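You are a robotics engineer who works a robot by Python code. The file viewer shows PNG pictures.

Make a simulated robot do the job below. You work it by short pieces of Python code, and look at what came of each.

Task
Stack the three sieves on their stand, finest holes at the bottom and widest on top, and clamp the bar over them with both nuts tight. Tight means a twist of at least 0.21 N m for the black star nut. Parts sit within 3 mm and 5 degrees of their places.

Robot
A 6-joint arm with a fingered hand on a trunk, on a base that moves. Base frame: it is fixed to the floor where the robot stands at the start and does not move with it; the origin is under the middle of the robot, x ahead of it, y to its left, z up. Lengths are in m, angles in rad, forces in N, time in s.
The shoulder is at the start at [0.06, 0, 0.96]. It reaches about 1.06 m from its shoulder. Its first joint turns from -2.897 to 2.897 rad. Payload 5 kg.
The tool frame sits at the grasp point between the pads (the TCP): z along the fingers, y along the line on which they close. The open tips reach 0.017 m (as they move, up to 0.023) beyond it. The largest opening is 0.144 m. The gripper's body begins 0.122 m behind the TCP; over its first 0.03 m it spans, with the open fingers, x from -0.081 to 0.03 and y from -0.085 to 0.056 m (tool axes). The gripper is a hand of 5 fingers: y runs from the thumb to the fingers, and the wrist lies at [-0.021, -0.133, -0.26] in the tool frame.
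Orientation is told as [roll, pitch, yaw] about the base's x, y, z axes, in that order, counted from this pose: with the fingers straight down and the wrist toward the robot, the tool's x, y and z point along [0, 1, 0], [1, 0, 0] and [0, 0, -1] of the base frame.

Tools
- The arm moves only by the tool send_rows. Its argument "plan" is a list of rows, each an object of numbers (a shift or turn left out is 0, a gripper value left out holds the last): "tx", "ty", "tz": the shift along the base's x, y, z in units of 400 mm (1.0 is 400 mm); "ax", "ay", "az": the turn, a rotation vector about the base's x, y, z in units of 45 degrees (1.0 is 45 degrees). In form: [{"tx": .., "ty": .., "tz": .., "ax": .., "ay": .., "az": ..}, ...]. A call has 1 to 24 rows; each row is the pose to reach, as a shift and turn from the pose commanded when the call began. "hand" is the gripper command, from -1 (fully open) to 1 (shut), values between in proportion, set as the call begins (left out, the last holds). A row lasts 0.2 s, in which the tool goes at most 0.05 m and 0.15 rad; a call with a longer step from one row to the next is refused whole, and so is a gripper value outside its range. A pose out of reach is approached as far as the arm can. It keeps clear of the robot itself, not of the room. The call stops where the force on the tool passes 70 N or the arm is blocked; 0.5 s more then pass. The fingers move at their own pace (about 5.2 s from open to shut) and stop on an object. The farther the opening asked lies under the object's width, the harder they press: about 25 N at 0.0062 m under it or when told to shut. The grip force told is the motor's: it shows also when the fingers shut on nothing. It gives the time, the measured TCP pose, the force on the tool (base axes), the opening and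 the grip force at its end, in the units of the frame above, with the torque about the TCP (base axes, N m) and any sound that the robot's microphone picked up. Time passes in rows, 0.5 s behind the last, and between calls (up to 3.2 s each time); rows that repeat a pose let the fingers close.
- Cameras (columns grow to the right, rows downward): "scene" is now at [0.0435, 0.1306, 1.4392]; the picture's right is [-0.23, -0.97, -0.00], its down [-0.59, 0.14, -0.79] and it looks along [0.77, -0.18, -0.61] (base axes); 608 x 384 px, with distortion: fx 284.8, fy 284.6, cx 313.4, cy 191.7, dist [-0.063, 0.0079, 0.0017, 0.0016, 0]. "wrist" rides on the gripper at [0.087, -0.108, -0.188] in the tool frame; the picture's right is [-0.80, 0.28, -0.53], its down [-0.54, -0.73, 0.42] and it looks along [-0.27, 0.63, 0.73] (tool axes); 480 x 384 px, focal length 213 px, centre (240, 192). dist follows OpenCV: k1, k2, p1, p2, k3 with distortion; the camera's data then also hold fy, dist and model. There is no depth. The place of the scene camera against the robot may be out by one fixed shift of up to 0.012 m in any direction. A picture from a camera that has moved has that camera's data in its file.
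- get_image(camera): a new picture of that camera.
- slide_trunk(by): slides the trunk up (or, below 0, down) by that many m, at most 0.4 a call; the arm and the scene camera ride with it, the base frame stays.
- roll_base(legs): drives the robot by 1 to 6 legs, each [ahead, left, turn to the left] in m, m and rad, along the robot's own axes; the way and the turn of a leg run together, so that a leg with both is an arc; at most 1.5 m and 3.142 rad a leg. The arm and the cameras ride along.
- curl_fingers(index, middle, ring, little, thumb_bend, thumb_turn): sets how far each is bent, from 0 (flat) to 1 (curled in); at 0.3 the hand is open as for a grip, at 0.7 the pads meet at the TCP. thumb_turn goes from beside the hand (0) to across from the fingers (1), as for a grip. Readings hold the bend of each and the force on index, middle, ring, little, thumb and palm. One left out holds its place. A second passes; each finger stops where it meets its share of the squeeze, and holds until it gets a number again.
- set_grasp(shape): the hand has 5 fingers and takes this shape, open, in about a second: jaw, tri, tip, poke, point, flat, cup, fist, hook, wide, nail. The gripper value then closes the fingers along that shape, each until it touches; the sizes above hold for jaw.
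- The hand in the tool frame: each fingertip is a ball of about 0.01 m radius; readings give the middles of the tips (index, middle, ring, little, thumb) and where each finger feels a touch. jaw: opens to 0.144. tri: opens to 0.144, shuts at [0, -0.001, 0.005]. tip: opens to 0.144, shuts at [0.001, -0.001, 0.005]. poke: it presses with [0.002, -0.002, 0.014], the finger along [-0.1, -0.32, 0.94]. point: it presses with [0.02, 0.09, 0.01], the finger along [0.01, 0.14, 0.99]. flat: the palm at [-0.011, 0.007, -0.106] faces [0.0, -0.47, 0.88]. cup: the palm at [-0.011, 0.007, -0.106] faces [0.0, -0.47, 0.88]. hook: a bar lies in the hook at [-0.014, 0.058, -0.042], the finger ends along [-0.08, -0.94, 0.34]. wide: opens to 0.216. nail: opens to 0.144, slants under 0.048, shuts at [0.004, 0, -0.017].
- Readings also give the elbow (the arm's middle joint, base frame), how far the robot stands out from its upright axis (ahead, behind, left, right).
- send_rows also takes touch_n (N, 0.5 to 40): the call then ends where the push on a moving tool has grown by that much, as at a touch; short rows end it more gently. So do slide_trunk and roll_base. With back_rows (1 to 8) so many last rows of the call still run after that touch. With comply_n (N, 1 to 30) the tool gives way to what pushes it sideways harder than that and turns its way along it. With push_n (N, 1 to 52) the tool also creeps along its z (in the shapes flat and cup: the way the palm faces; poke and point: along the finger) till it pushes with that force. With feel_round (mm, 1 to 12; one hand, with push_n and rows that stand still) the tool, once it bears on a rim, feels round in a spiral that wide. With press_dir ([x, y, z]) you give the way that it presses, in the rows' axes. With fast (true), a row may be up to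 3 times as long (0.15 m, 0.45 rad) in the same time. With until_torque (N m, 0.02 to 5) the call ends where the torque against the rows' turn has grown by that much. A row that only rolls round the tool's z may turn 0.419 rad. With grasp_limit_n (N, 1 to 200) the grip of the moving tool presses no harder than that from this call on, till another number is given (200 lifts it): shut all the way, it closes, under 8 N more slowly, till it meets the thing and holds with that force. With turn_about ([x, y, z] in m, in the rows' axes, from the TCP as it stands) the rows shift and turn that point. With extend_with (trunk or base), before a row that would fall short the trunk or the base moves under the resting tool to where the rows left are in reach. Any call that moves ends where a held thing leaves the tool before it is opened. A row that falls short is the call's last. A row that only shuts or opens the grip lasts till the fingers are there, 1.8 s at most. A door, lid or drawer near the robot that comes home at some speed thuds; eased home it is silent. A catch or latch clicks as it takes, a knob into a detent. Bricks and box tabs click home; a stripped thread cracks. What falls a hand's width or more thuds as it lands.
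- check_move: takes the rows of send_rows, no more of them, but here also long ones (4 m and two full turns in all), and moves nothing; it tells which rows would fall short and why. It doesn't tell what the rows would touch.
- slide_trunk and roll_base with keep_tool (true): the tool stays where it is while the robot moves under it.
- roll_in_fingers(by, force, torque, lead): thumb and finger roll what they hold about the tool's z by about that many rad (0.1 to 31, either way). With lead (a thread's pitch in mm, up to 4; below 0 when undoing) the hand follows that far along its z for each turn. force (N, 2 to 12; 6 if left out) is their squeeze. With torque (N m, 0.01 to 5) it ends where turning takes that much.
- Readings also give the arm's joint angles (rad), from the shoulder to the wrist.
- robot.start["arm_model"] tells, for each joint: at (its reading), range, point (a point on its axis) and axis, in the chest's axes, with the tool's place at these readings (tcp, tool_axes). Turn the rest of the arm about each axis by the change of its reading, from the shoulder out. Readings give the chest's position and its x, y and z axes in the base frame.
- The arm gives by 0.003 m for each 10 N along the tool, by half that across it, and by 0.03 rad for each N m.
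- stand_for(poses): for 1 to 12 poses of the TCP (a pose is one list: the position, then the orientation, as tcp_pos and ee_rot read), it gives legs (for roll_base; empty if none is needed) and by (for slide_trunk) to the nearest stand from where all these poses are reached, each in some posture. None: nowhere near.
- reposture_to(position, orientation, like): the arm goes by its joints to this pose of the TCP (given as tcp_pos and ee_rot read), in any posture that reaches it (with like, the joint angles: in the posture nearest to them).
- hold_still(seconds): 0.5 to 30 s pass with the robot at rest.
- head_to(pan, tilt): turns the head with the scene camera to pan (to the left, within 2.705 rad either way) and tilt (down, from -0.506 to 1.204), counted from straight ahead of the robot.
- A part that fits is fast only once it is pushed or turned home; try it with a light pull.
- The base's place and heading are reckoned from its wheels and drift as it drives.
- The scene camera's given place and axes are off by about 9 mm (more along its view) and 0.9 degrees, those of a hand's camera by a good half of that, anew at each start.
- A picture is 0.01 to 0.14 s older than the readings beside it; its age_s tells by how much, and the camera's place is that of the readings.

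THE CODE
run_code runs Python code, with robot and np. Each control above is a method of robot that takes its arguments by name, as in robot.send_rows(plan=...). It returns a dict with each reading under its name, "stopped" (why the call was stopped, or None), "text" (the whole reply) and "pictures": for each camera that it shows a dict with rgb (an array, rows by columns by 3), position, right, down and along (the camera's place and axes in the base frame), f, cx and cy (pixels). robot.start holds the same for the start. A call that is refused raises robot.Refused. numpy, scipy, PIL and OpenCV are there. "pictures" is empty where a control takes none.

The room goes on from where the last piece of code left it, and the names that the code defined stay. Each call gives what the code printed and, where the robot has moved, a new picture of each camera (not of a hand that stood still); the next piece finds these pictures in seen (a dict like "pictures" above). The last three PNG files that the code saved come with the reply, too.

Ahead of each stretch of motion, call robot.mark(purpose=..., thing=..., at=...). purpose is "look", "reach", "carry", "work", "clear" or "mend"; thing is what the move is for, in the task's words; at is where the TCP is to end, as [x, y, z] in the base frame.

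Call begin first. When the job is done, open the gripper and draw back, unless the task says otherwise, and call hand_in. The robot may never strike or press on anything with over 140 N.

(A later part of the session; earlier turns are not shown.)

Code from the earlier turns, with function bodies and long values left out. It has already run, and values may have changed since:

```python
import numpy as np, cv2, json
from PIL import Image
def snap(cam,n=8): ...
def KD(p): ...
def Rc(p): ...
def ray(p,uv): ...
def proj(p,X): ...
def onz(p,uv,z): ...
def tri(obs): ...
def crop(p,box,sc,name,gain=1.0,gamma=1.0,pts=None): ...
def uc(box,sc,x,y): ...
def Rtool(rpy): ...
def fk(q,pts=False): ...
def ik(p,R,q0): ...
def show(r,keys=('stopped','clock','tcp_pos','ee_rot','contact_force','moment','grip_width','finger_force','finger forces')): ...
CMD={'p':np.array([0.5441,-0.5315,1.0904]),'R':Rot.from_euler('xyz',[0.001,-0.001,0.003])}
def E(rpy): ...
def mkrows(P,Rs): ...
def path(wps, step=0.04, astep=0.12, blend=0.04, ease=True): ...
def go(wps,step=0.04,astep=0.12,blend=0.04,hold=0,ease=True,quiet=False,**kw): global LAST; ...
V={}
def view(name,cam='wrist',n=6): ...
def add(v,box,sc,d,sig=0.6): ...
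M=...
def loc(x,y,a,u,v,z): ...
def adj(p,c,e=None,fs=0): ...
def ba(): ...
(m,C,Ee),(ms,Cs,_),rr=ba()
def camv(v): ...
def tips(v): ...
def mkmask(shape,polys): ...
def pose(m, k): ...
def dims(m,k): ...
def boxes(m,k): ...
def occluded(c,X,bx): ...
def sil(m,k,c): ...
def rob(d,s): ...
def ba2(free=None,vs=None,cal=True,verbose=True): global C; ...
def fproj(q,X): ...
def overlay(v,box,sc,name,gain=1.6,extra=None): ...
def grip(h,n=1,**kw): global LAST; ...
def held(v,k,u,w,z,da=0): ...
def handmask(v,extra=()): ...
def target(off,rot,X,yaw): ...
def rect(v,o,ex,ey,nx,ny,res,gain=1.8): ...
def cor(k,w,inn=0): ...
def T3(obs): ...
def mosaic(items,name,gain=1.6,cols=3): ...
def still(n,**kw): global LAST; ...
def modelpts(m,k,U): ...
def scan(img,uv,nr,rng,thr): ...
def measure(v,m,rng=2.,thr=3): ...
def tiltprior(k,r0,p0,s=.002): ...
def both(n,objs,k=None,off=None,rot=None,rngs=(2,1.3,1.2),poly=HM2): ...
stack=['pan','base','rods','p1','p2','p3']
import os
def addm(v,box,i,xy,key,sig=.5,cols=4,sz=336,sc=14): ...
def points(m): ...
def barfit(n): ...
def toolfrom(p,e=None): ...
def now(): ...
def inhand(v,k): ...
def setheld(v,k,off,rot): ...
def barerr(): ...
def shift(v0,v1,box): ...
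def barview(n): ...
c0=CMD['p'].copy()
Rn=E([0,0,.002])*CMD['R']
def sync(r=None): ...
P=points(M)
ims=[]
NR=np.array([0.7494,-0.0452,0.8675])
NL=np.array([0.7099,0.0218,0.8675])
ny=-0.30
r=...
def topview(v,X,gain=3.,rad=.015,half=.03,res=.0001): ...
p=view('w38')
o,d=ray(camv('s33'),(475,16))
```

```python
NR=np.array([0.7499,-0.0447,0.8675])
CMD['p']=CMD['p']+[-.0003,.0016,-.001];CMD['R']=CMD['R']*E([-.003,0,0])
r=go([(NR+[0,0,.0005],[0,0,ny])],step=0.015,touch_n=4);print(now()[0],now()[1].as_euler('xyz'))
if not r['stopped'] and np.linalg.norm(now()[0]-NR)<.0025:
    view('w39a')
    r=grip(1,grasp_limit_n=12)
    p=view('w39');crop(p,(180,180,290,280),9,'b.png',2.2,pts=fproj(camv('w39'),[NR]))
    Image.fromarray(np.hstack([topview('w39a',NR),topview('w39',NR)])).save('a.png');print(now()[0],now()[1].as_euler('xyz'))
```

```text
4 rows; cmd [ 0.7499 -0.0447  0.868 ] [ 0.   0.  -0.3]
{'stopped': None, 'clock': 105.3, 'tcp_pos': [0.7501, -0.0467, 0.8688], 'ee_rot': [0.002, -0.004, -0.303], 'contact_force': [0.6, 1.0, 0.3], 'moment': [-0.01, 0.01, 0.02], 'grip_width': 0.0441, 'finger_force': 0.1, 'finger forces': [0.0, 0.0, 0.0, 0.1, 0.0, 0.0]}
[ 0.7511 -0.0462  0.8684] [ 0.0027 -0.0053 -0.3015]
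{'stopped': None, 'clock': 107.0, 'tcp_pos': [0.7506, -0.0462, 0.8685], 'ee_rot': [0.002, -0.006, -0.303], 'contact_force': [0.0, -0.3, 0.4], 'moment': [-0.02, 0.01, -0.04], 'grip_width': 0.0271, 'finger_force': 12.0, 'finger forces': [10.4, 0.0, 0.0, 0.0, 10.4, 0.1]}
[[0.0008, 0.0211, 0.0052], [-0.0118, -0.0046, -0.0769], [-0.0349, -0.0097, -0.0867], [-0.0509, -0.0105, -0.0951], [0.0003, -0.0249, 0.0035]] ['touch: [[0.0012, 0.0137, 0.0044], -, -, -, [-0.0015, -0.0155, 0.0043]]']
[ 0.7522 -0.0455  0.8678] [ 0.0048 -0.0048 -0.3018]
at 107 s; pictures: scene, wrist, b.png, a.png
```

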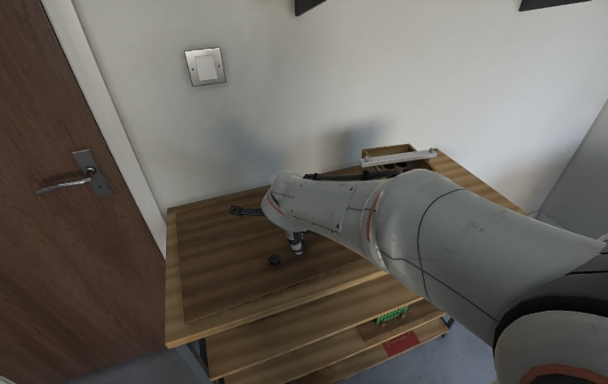

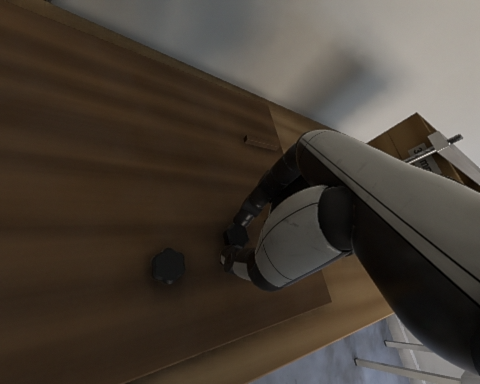

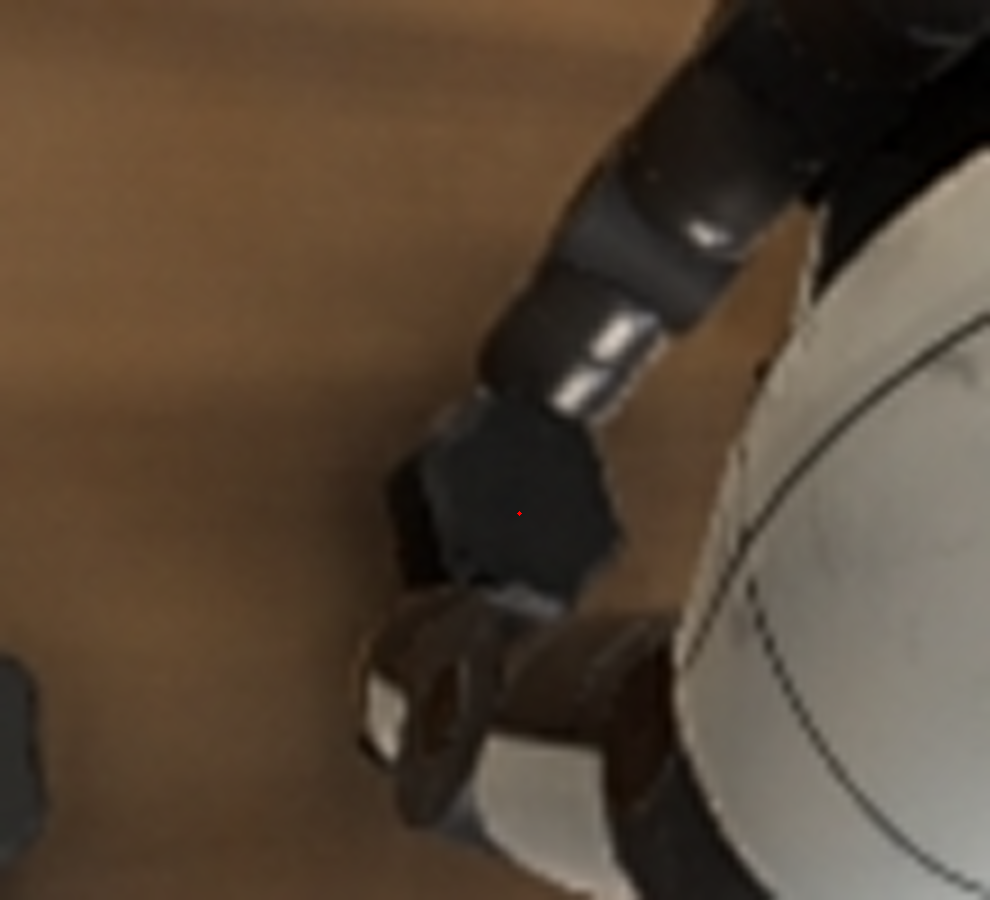

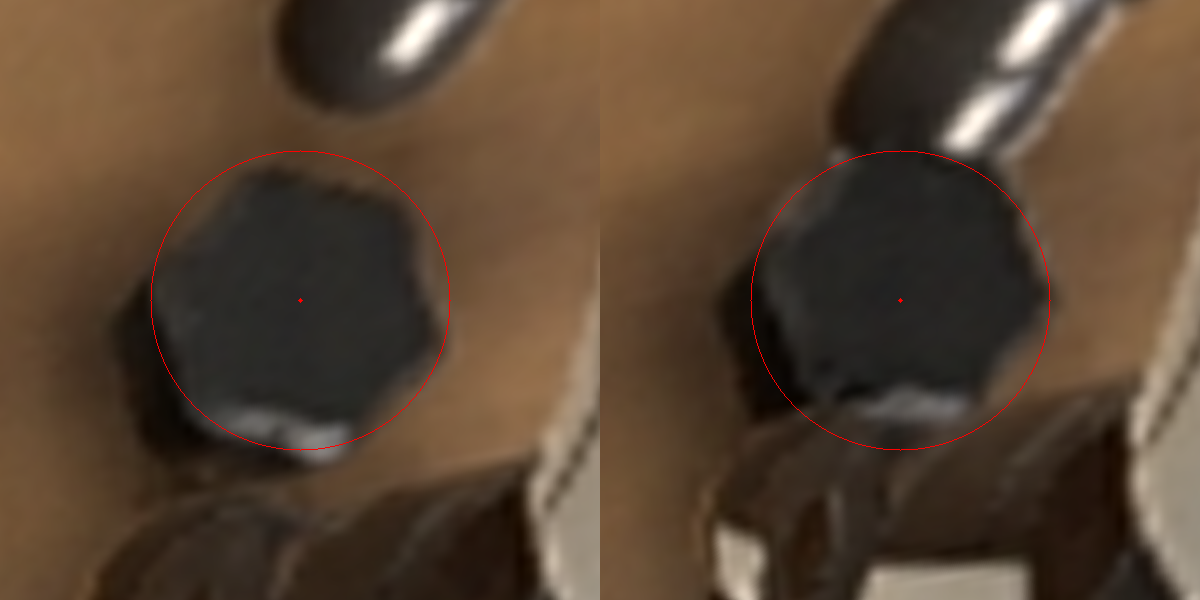

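```python
P=points(M);RR=P['rodR'].copy();RL=P['rodL'].copy();print(RR,RL)
robot.mark(purpose='carry',thing='the first star nut',at=(RR+[0,0,.02]).round(3).tolist())
r=go([(NR+[0,0,.07],[0,0,ny]),([0.765,-0.17,1.095],[0,0,-.1]),([RR[0]-.003,RR[1]+.005,1.098],[0,0,.1]),([RR[0]+.0006,RR[1],1.075],[0,0,.1])],step=0.036,blend=.05)
print(now()[0],now()[1].as_euler('xyz'),[l for l in r['text'].split('\n') if 'touch' in l or 'allow' in l])
M.update(xbarP=M['sx'],ybarP=M['sy'],zbarP=1.0315,abarP=M['sa']+np.pi/2)
HM4=np.array([(655,700),(690,640),(780,500),(830,405),(930,380),(1020,380),(1200,470),(1440,545),(1440,1152),(1330,1100),(1180,970),(1060,765),(920,830),(810,885),(750,855),(690,835),(650,800)])/3
def nutview(n,free=()):
    w,s_='w%d'%n,'s%d'%n;view(w,n=10);view(s_,'scene',n=10);V[w]['mask']=mkmask((384,480),[HM4]);handmask(s_)
    for v in(w,s_): V[v]['objs']=stack+['barP'];V[v]['skip']=['p1','p2','barP']
    for rng in(2,1.2):
        for v in(w,s_): measure(v,M,rng)
        ba2(free=['bh']+list(free),vs=[w,s_],cal=False,verbose=False)
    tp,Rt=toolfrom(V[w],Ee[w]);print('tool',tp,Rt.as_euler('xyz'),Ee[w]);return tp,Rt
tp,Rt=nutview(40)
crop(V['w40'],(180,190,290,290),9,'b.png',1.8,pts=fproj(camv('w40'),[RR,tp]))
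crop(V['s40'],(400,115,470,175),15,'c.png',1.3,pts=fproj(camv('s40'),[RR,tp,tp-[0,0,.0203]]))
Image.fromarray(np.hstack([topview('w40',tp-[0,0,.0003],2.2),topview('w40',RR,1.5,.004)])).save('a.png')
```

```text
[ 0.8825 -0.4234  1.0444] [ 0.8624 -0.2344  1.0444]
17 rows; cmd [ 0.8831 -0.4234  1.075 ] [0.  0.  0.1]
{'stopped': None, 'clock': 111.7, 'tcp_pos': [0.8849, -0.4256, 1.0759], 'ee_rot': [0.001, -0.005, 0.095], 'contact_force': [-1.0, -0.1, -0.7], 'moment': [0.01, -0.01, 0.01], 'grip_width': 0.0253, 'finger_force': 12.3, 'finger forces': [9.8, 0.1, 0.0, 0.1, 9.7, 0.1]}
[ 0.8847 -0.4247  1.0744] [ 0.0011 -0.0054  0.096 ] ['touch: [[0.0016, 0.0141, 0.0056], -, -, -, [-0.0011, -0.0154, 0.0038]]', "joints allow a turn about the tool's z of: [2.094, -0.698]"]
tool [ 0.8849 -0.4253  1.0762] [ 0.0005 -0.007   0.0953] [-0.     -0.0004  0.0016 -0.0005 -0.0016 -0.0007]
at 112 s; pictures: scene, wrist, b.png, c.png, a.png
```

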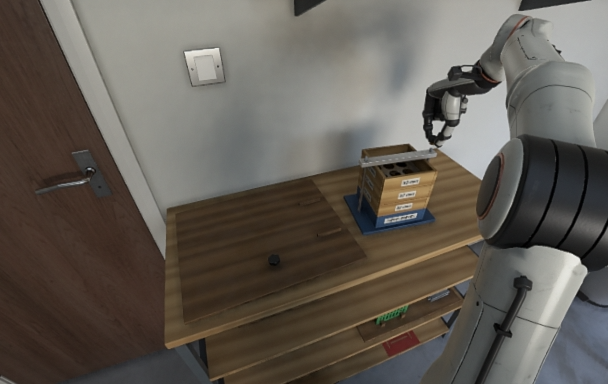

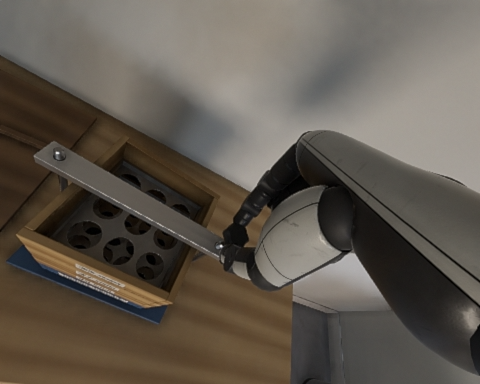

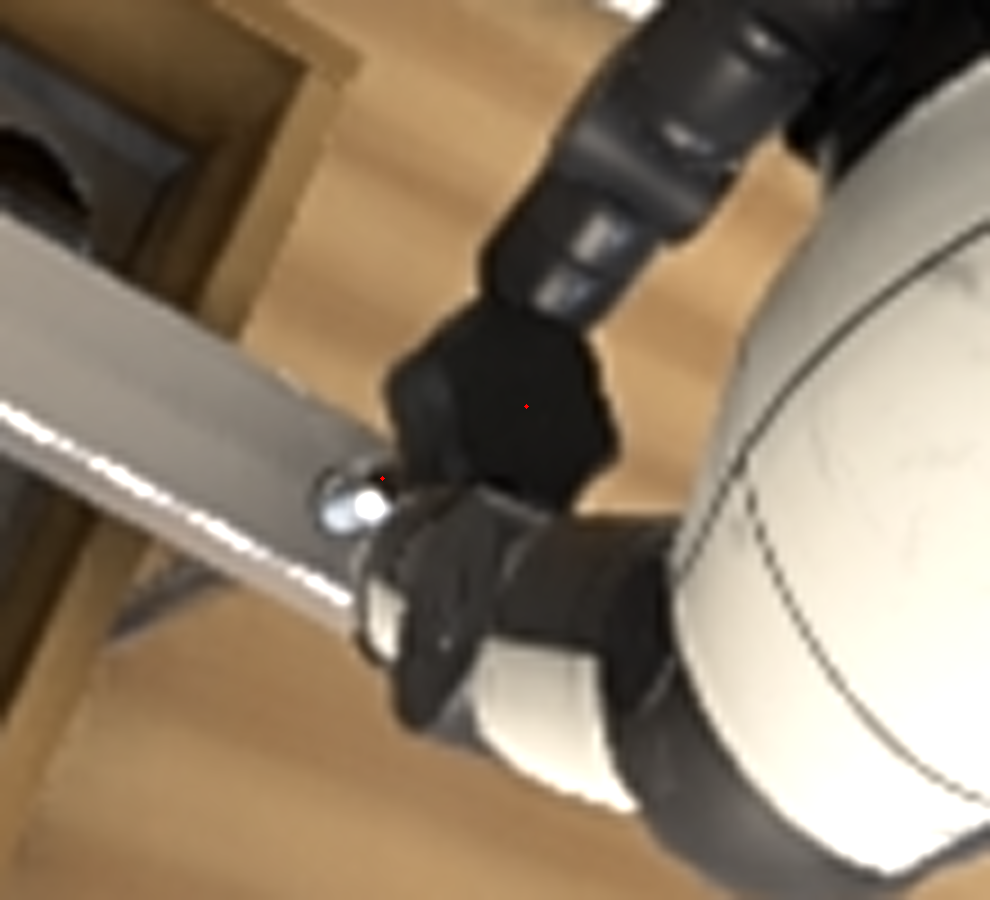

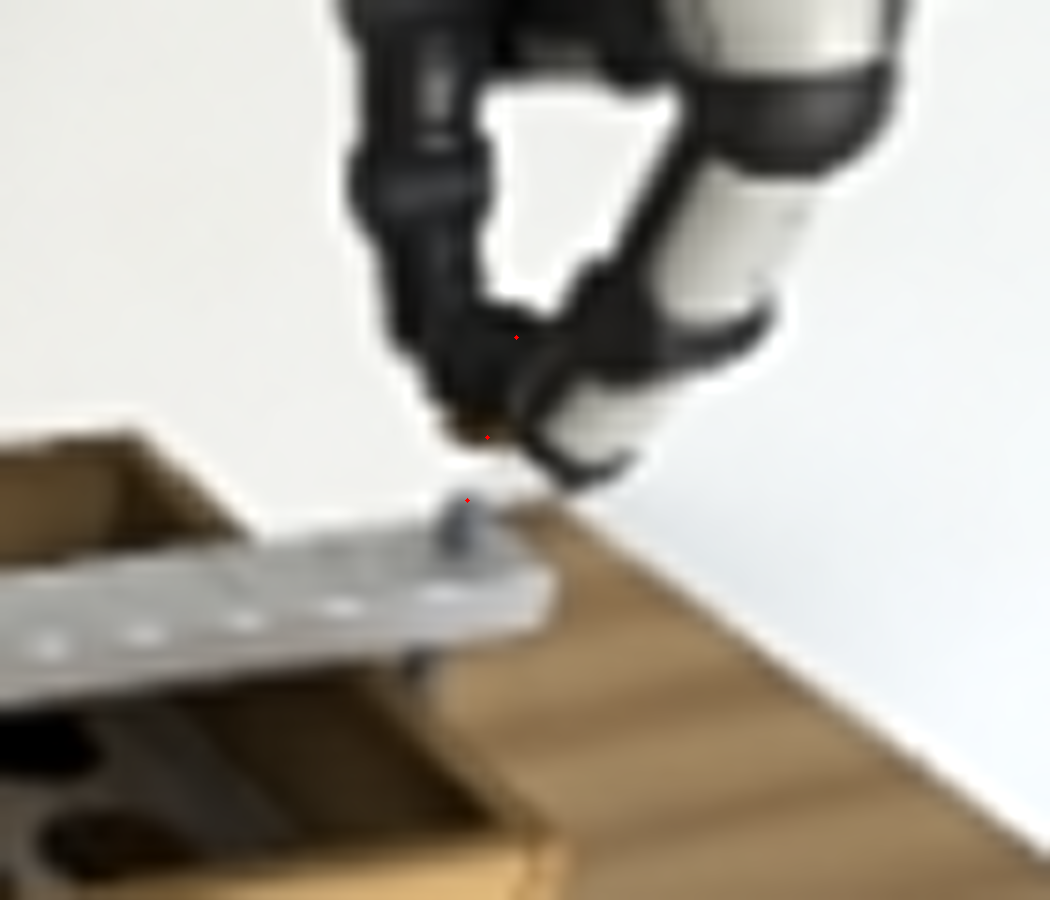

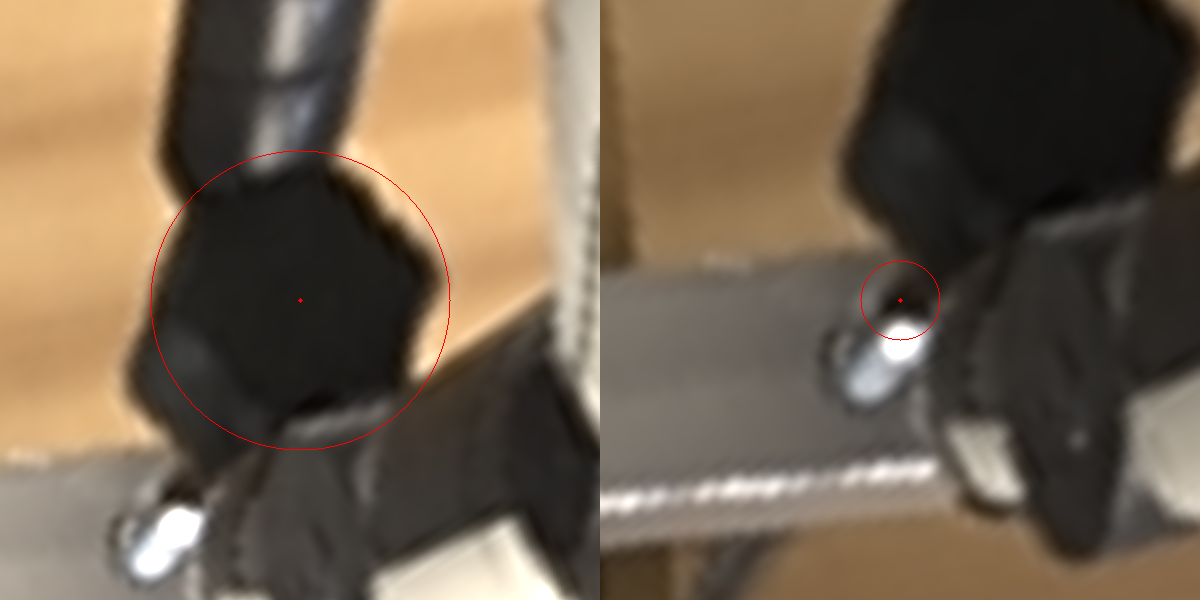

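```python
c0=CMD['p'].copy();Rn=CMD['R']*E([0,.003,0])
r=go([(c0+[-.0019,.0007,-.004],Rn),(c0+[-.0019,.0007,-.008],Rn)],step=0.003,blend=.001,ease=False)
print(now()[0]-RR)
tp,Rt=nutview(41);print(tp-RR)
crop(V['s41'],(400,115,470,175),15,'c.png',1.3,pts=fproj(camv('s41'),[RR,tp,tp-[0,0,.0203]]))
Image.fromarray(np.hstack([topview('w41',tp-[0,0,.0003],2.2),topview('w41',[RR[0],RR[1],1.032],1.5,.005)])).save('a.png')
```

```text
3 rows; cmd [ 0.8812 -0.4227  1.067 ] [-0.     0.003  0.1  ]
{'stopped': None, 'clock': 112.7, 'tcp_pos': [0.8818, -0.4245, 1.0669], 'ee_rot': [0.004, 0.005, 0.095], 'contact_force': [0.3, -0.8, -1.1], 'moment': [-0.01, -0.01, 0.01], 'grip_width': 0.0253, 'finger_force': 12.1, 'finger forces': [9.8, 0.0, 0.1, 0.1, 9.8, 0.0]}
[-0.0005 -0.0013  0.0234]
tool [ 0.8816 -0.4244  1.0676] [0.0049 0.0038 0.0956] [-0.0004  0.0002 -0.0002  0.0003 -0.0002  0.0006]
[-0.0008 -0.001   0.0232]
at 113 s; pictures: scene, wrist, c.png, a.png
```

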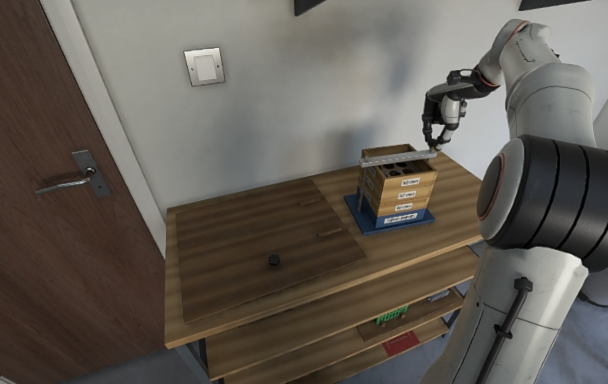

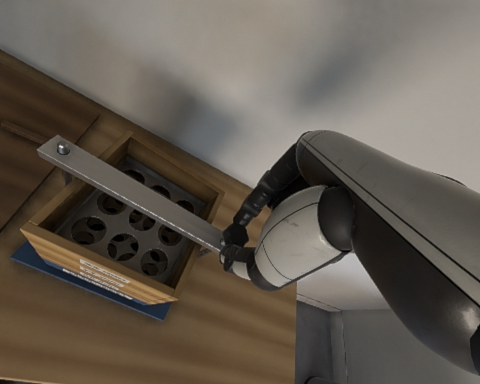

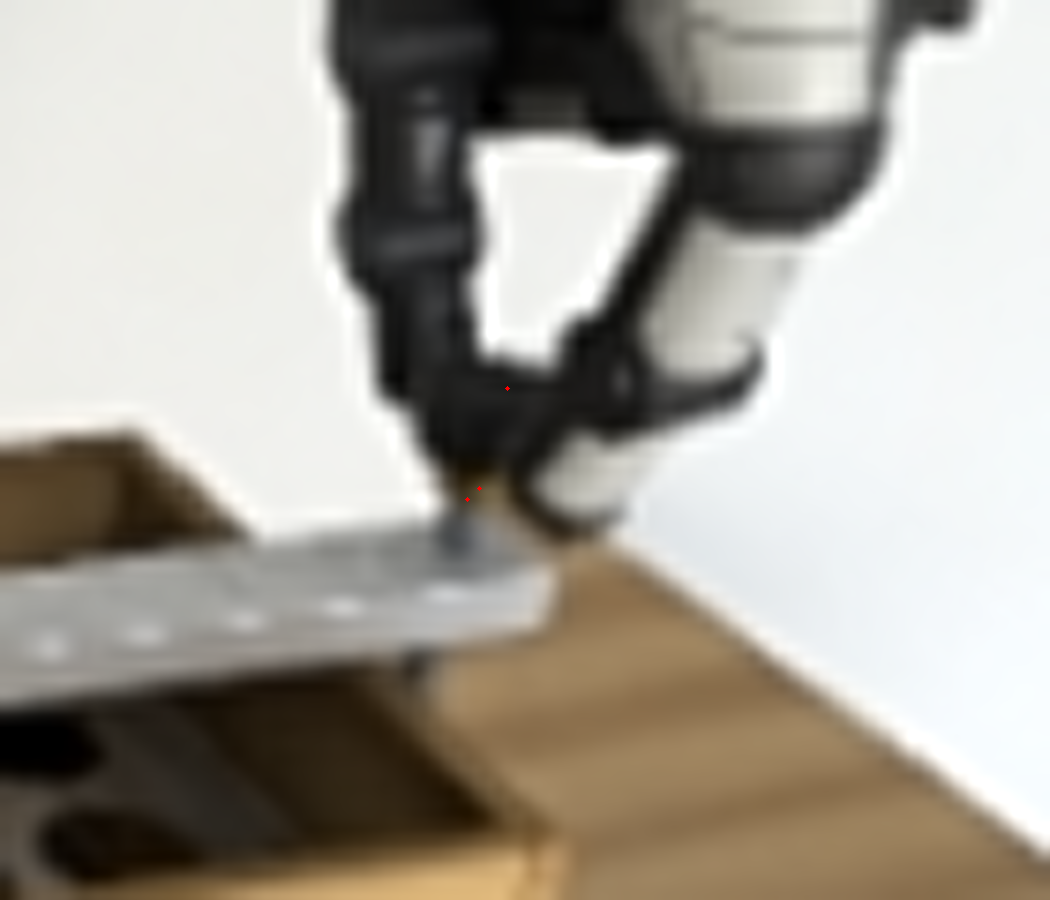

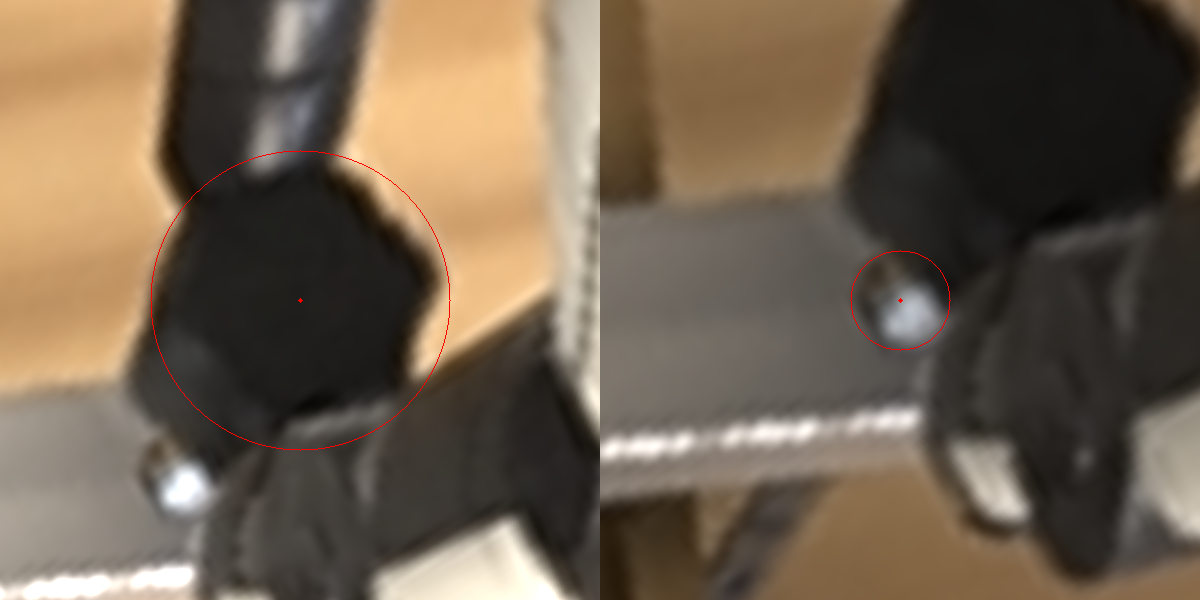

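```python
c0=CMD['p'].copy()
r=go([(c0+[.0008,.0002,-.0008],CMD['R'])],step=0.002,ease=False,hold=7,push_n=3)
print(now()[0]-RR,[l for l in r['text'].split('\n') if any(w in l for w in('touch','sound','mean','allow'))])
tp,Rt=nutview(42);print(tp-RR)
crop(V['s42'],(400,115,470,175),15,'c.png',1.3,pts=fproj(camv('s42'),[RR,tp,tp-[0,0,.0203]]))
Image.fromarray(np.hstack([topview('w42',tp-[0,0,.0003],2.2),topview('w42',[RR[0],RR[1],1.032],1.5,.005)])).save('a.png')
```

```text
8 rows; cmd [ 0.883  -0.4236  1.058 ] [0.004  0.0026 0.0948]
{'stopped': None, 'clock': 114.5, 'tcp_pos': [0.8821, -0.4242, 1.058], 'ee_rot': [0.004, 0.003, 0.095], 'contact_force': [-1.3, -1.8, 1.5], 'moment': [0.03, -0.07, -0.02], 'grip_width': 0.0251, 'finger_force': 12.0, 'finger forces': [9.9, 0.0, 0.0, 0.1, 11.3, 0.1]}
[ 0.0005 -0.0002  0.0136] ['mean force: [-1.26, -0.53, 0.16]', 'touch: [[0.0021, 0.0138, 0.0061], -, -, -, [-0.001, -0.0157, 0.0041]]', "joints allow a turn about the tool's z of: [2.094, -0.873]"]
tool [ 0.882  -0.4238  1.0584] [0.0035 0.0031 0.0953] [-0.0009 -0.0002  0.0004 -0.0006  0.0005  0.0005]
[-0.0005 -0.0005  0.014 ]
at 115 s; pictures: scene, wrist, c.png, a.png
```

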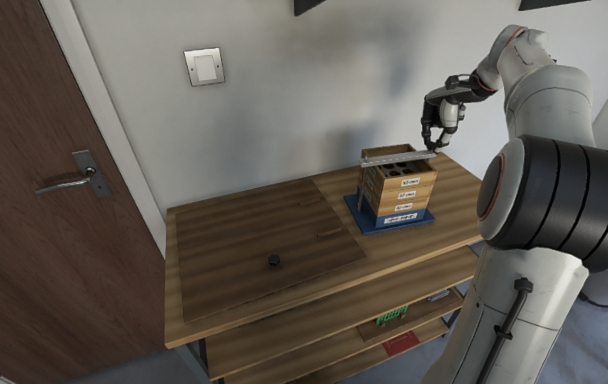

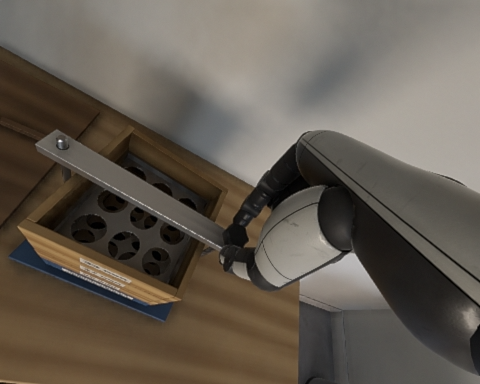

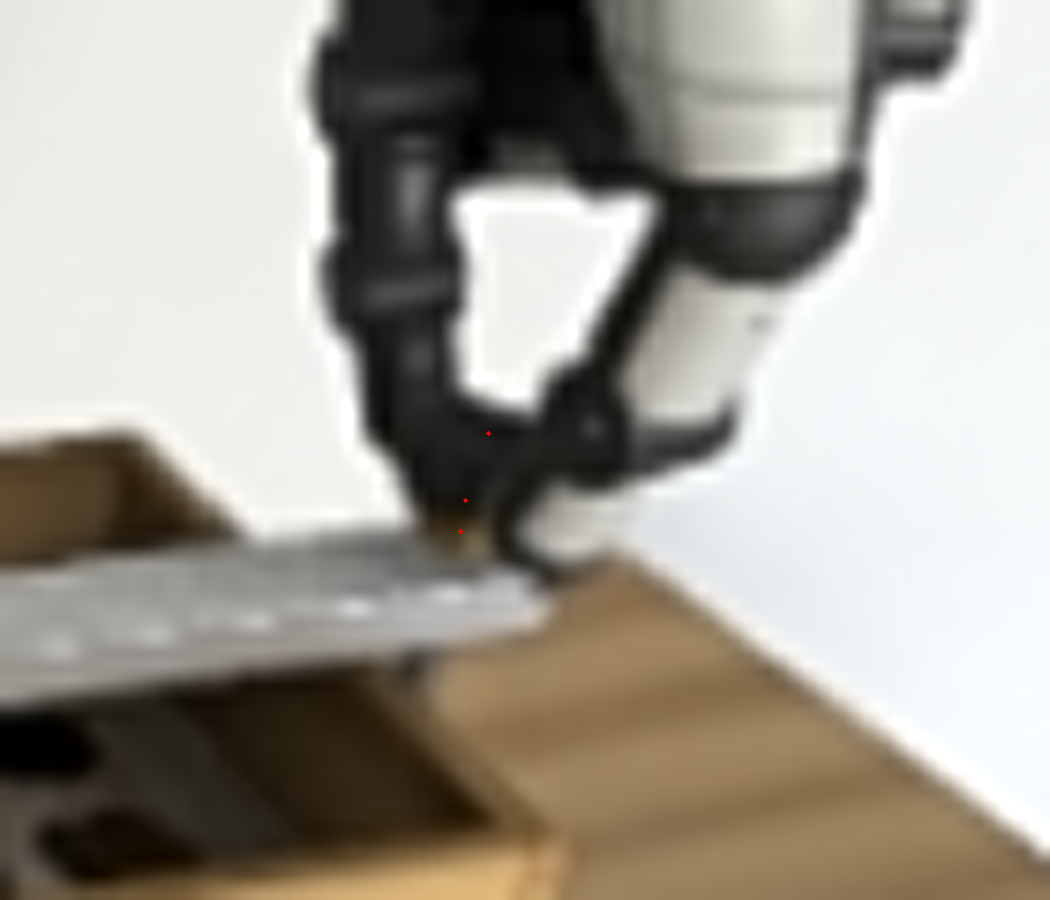

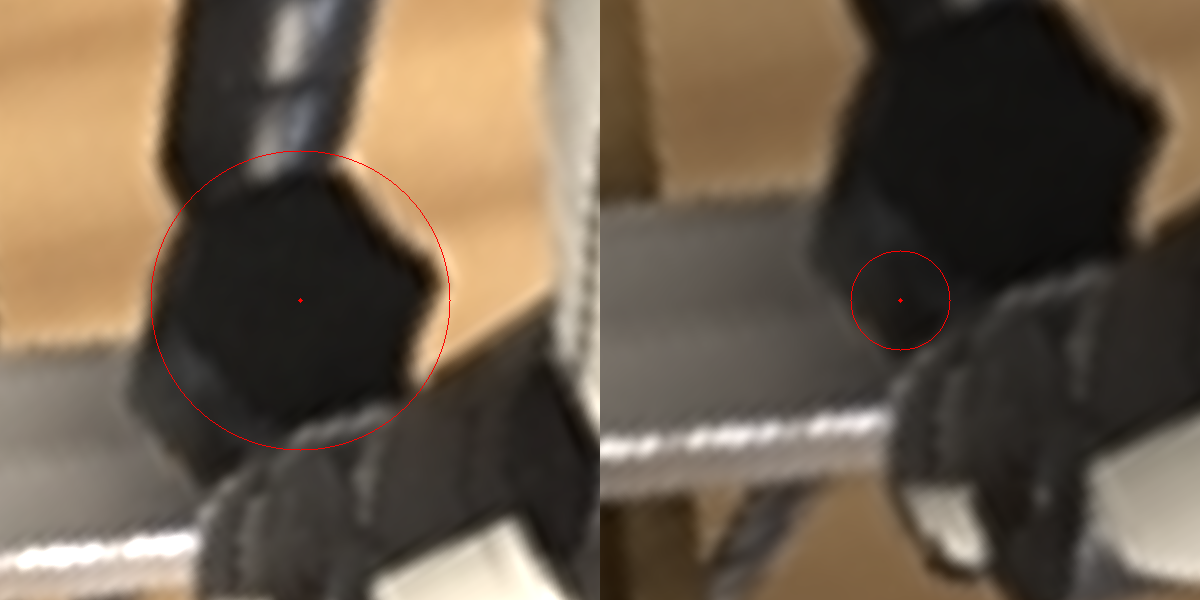

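```python
robot.mark(purpose='work',thing='the first star nut',at=(RR+[0,0,.008]).round(3).tolist())
r=LAST=robot.roll_in_fingers(by=3.0,lead=1.25,torque=0.25);print(r['text']);sync()
tp,Rt=nutview(43);print(tp-RR)
crop(V['s43'],(400,115,470,175),15,'c.png',1.3)
Image.fromarray(np.hstack([topview('w42',[RR[0],RR[1],1.0577],2.2),topview('w43',[RR[0],RR[1],1.0577],2.2)])).save('a.png')
```

```text
clock: 125.3
tcp_pos: [0.8835, -0.4235, 1.057]
ee_rot: [0.004, 0.005, 0.095]
contact_force: [-0.3, 0.1, 0.3]
moment: [0.0, 0.03, 0.01]
grip_width: 0.0302
finger_force: 0.0
shape: tip
bend: [0.62, 0.95, 0.97, 0.99, 0.63, 1.0]
finger forces: [0.0, 0.1, 0.0, 0.1, 0.3, 0.0]
fingertips: [[0.0081, 0.0253, 0.0065], [-0.0115, -0.0038, -0.0729], [-0.0346, -0.0079, -0.0841], [-0.0517, -0.0096, -0.0927], [-0.0077, -0.0274, 0.0045]]
joint angles: [0.571, 0.351, 0.0, 1.22, 0.08, 1.274, -1.127]
elbow: [0.4062, -0.2372, 1.2778]
trunk travel left (down, up): [-0.369, 0.221]
robot x, y, heading: [0.2124, -0.1545, 0.002]
stands out: [0.732, 0.319, 0.319, 0.369]
chest position: [0.2143, -0.1537, 0.9603]
chest axes: [[1.0, 0.0031, -0.0011], [-0.0031, 1.0, 0.0004], [0.0011, -0.0004, 1.0]]
head pan, tilt: [-0.152, 0.66]
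fingers rolled: 2.985
strokes: 5
tool [ 0.8832 -0.423   1.0567] [0.0025 0.004  0.0958] [-0.0006 -0.0005  0.0012 -0.0007 -0.0012 -0.0014]
[0.0007 0.0004 0.0123]
at 125 s; pictures: scene, wrist, c.png, a.png
```

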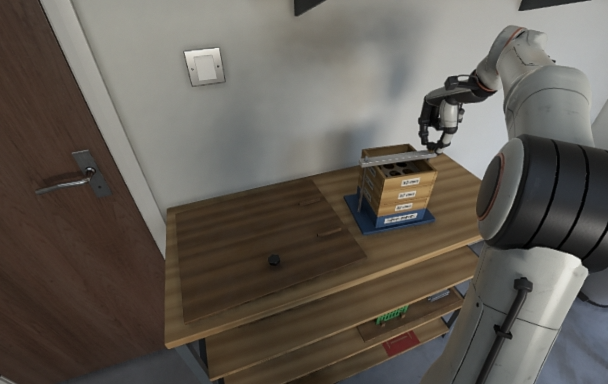

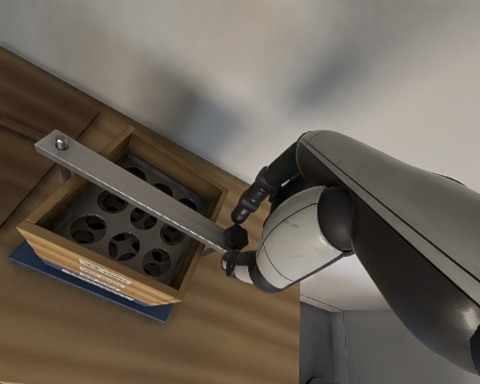

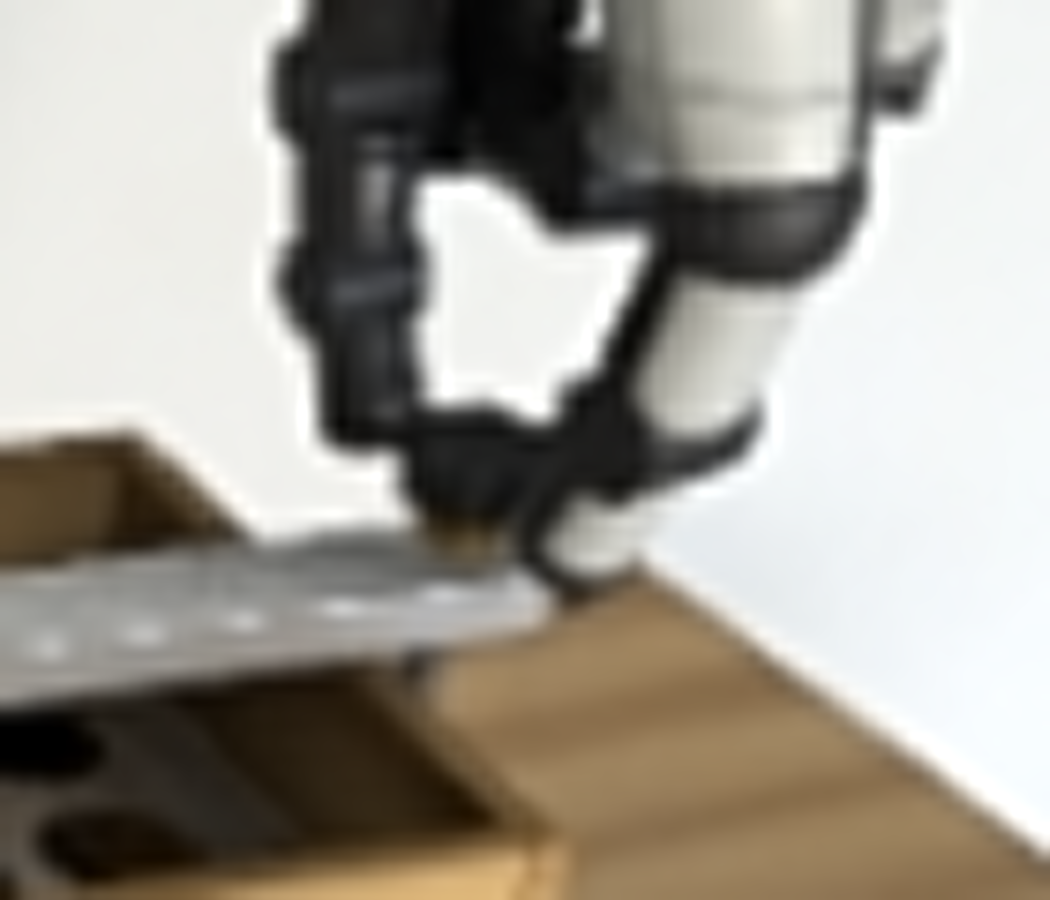

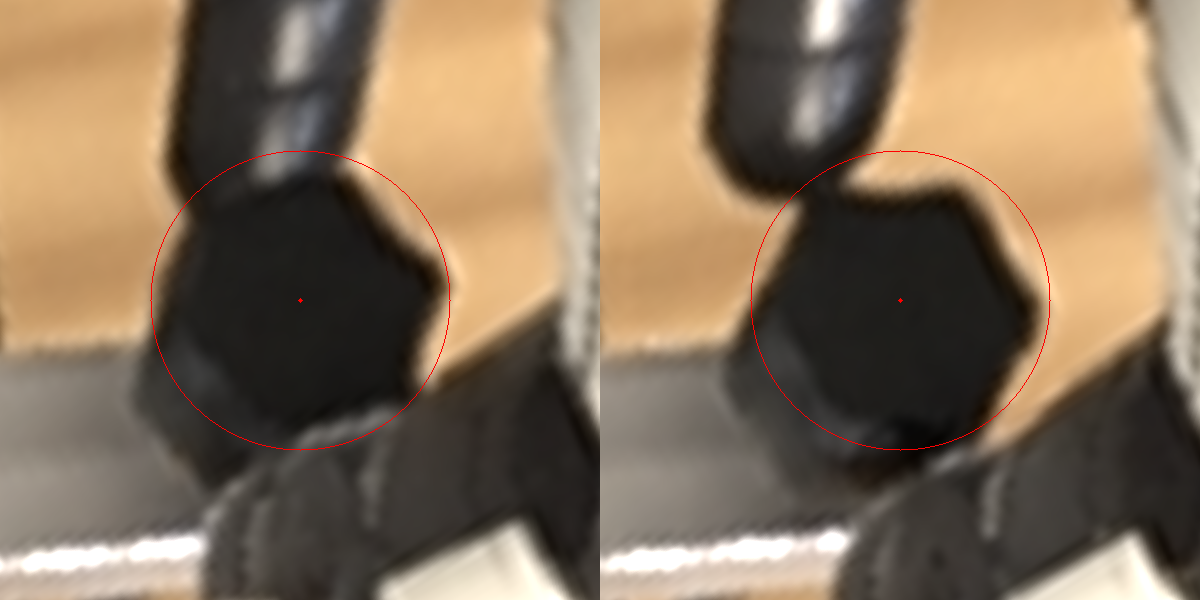

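```python
def roll(**kw):
    global LAST
    r=LAST=robot.roll_in_fingers(**kw);sync();show(r);L=r['text'].split('\n');print(L[[i for i,l in enumerate(L) if l.startswith('head pan')][0]+1:],[l for l in L if 'sound' in l]);return r
r=roll(by=10.0,lead=1.25,torque=0.12)
tp,Rt=nutview(44);print(tp-RR)
crop(V['s44'],(350,115,470,185),10,'c.png',1.3)
def cmp(a,b,X,O):
    Image.fromarray(np.vstack([np.hstack([topview(v,[X[0],X[1],1.0577],2.2,half=.025) for v in(a,b)]),np.hstack([topview(v,[O[0],O[1],1.032],2.0,.005,half=.025) for v in(a,b)])])).save('a.png')
cmp('w43','w44',RR,RL)
```

```text
{'stopped': None, 'clock': 155.9, 'tcp_pos': [0.8827, -0.4241, 1.0547], 'ee_rot': [0.004, 0.005, 0.095], 'contact_force': [0.2, -0.1, 0.1], 'moment': [-0.03, -0.02, 0.04], 'grip_width': 0.0322, 'finger_force': 0.0, 'finger forces': [0.1, 0.1, 0.0, 0.0, 0.0, 0.0]}
['fingers rolled: 9.983', 'strokes: 14'] []
tool [ 0.8827 -0.4238  1.0555] [0.0046 0.0037 0.0961] [ 0.0002  0.     -0.0008  0.0001 -0.0017 -0.001 ]
[ 0.0002 -0.0005  0.0112]
at 156 s; pictures: scene, wrist, c.png, a.png
```

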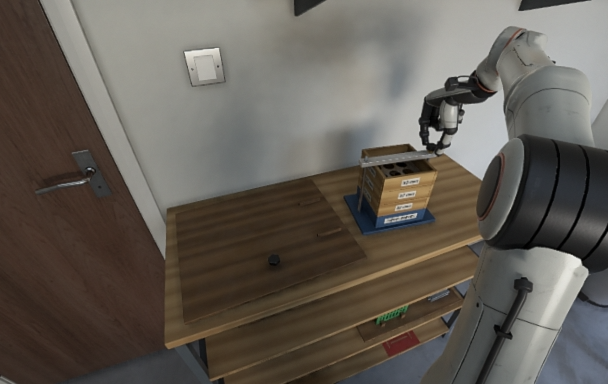

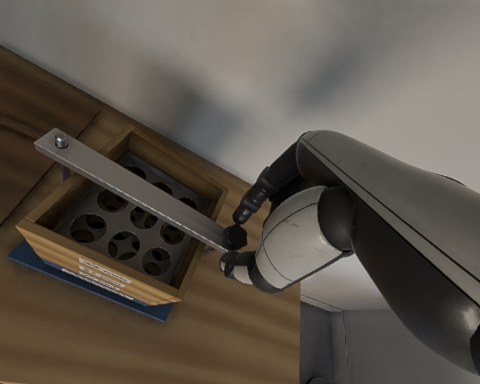

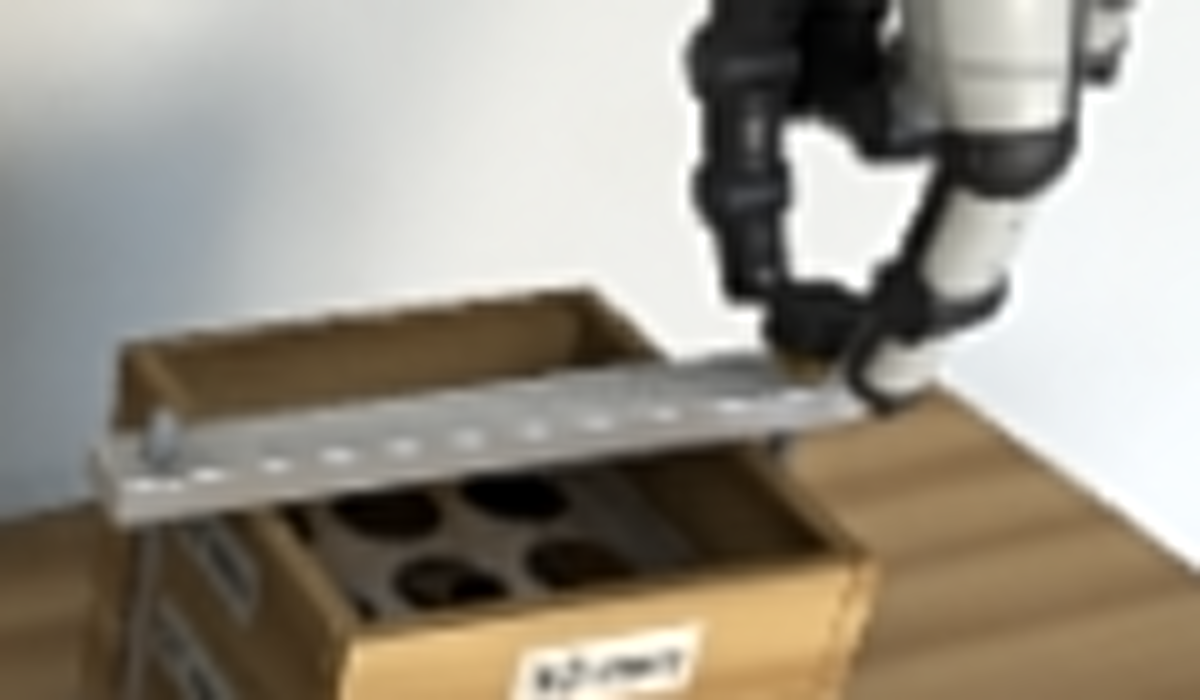

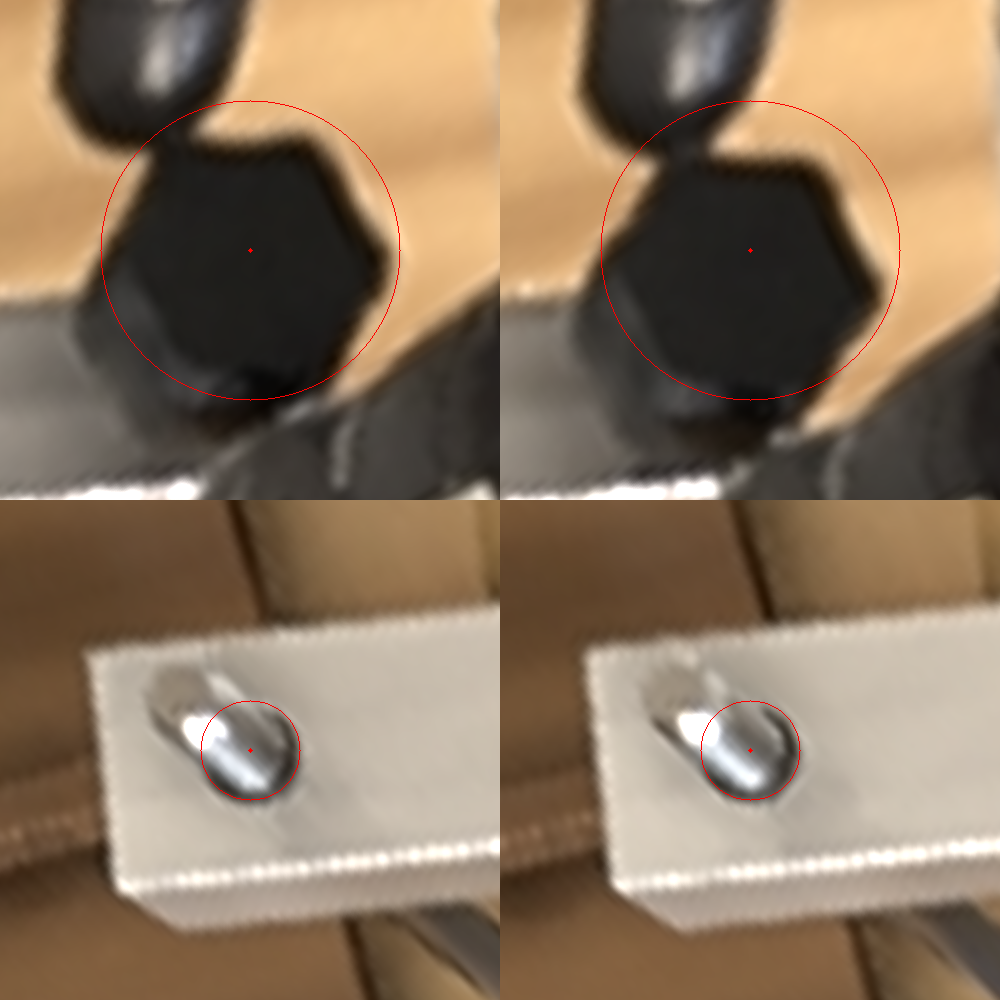

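```python
r=roll(by=8.0,lead=1.25,torque=0.12)
tp,Rt=nutview(45);print(tp-RR)
crop(V['s45'],(350,115,470,185),10,'c.png',1.3);cmp('w44','w45',RR,RL)
```

```text
{'stopped': None, 'clock': 184.4, 'tcp_pos': [0.8831, -0.4231, 1.0523], 'ee_rot': [0.004, 0.005, 0.095], 'contact_force': [0.2, 0.1, -0.3], 'moment': [0.01, -0.01, -0.01], 'grip_width': 0.0335, 'finger_force': 0.1, 'finger forces': [0.0, 0.1, 0.0, 0.0, 0.1, 0.1]}
['fingers rolled: 7.994', 'strokes: 13'] []
tool [ 0.8827 -0.4246  1.0531] [0.0047 0.0036 0.0936] [ 0.0004 -0.0005  0.001  -0.0011 -0.0018 -0.0005]
[ 0.0002 -0.0012  0.0087]
at 184 s; pictures: scene, wrist, c.png, a.png
```

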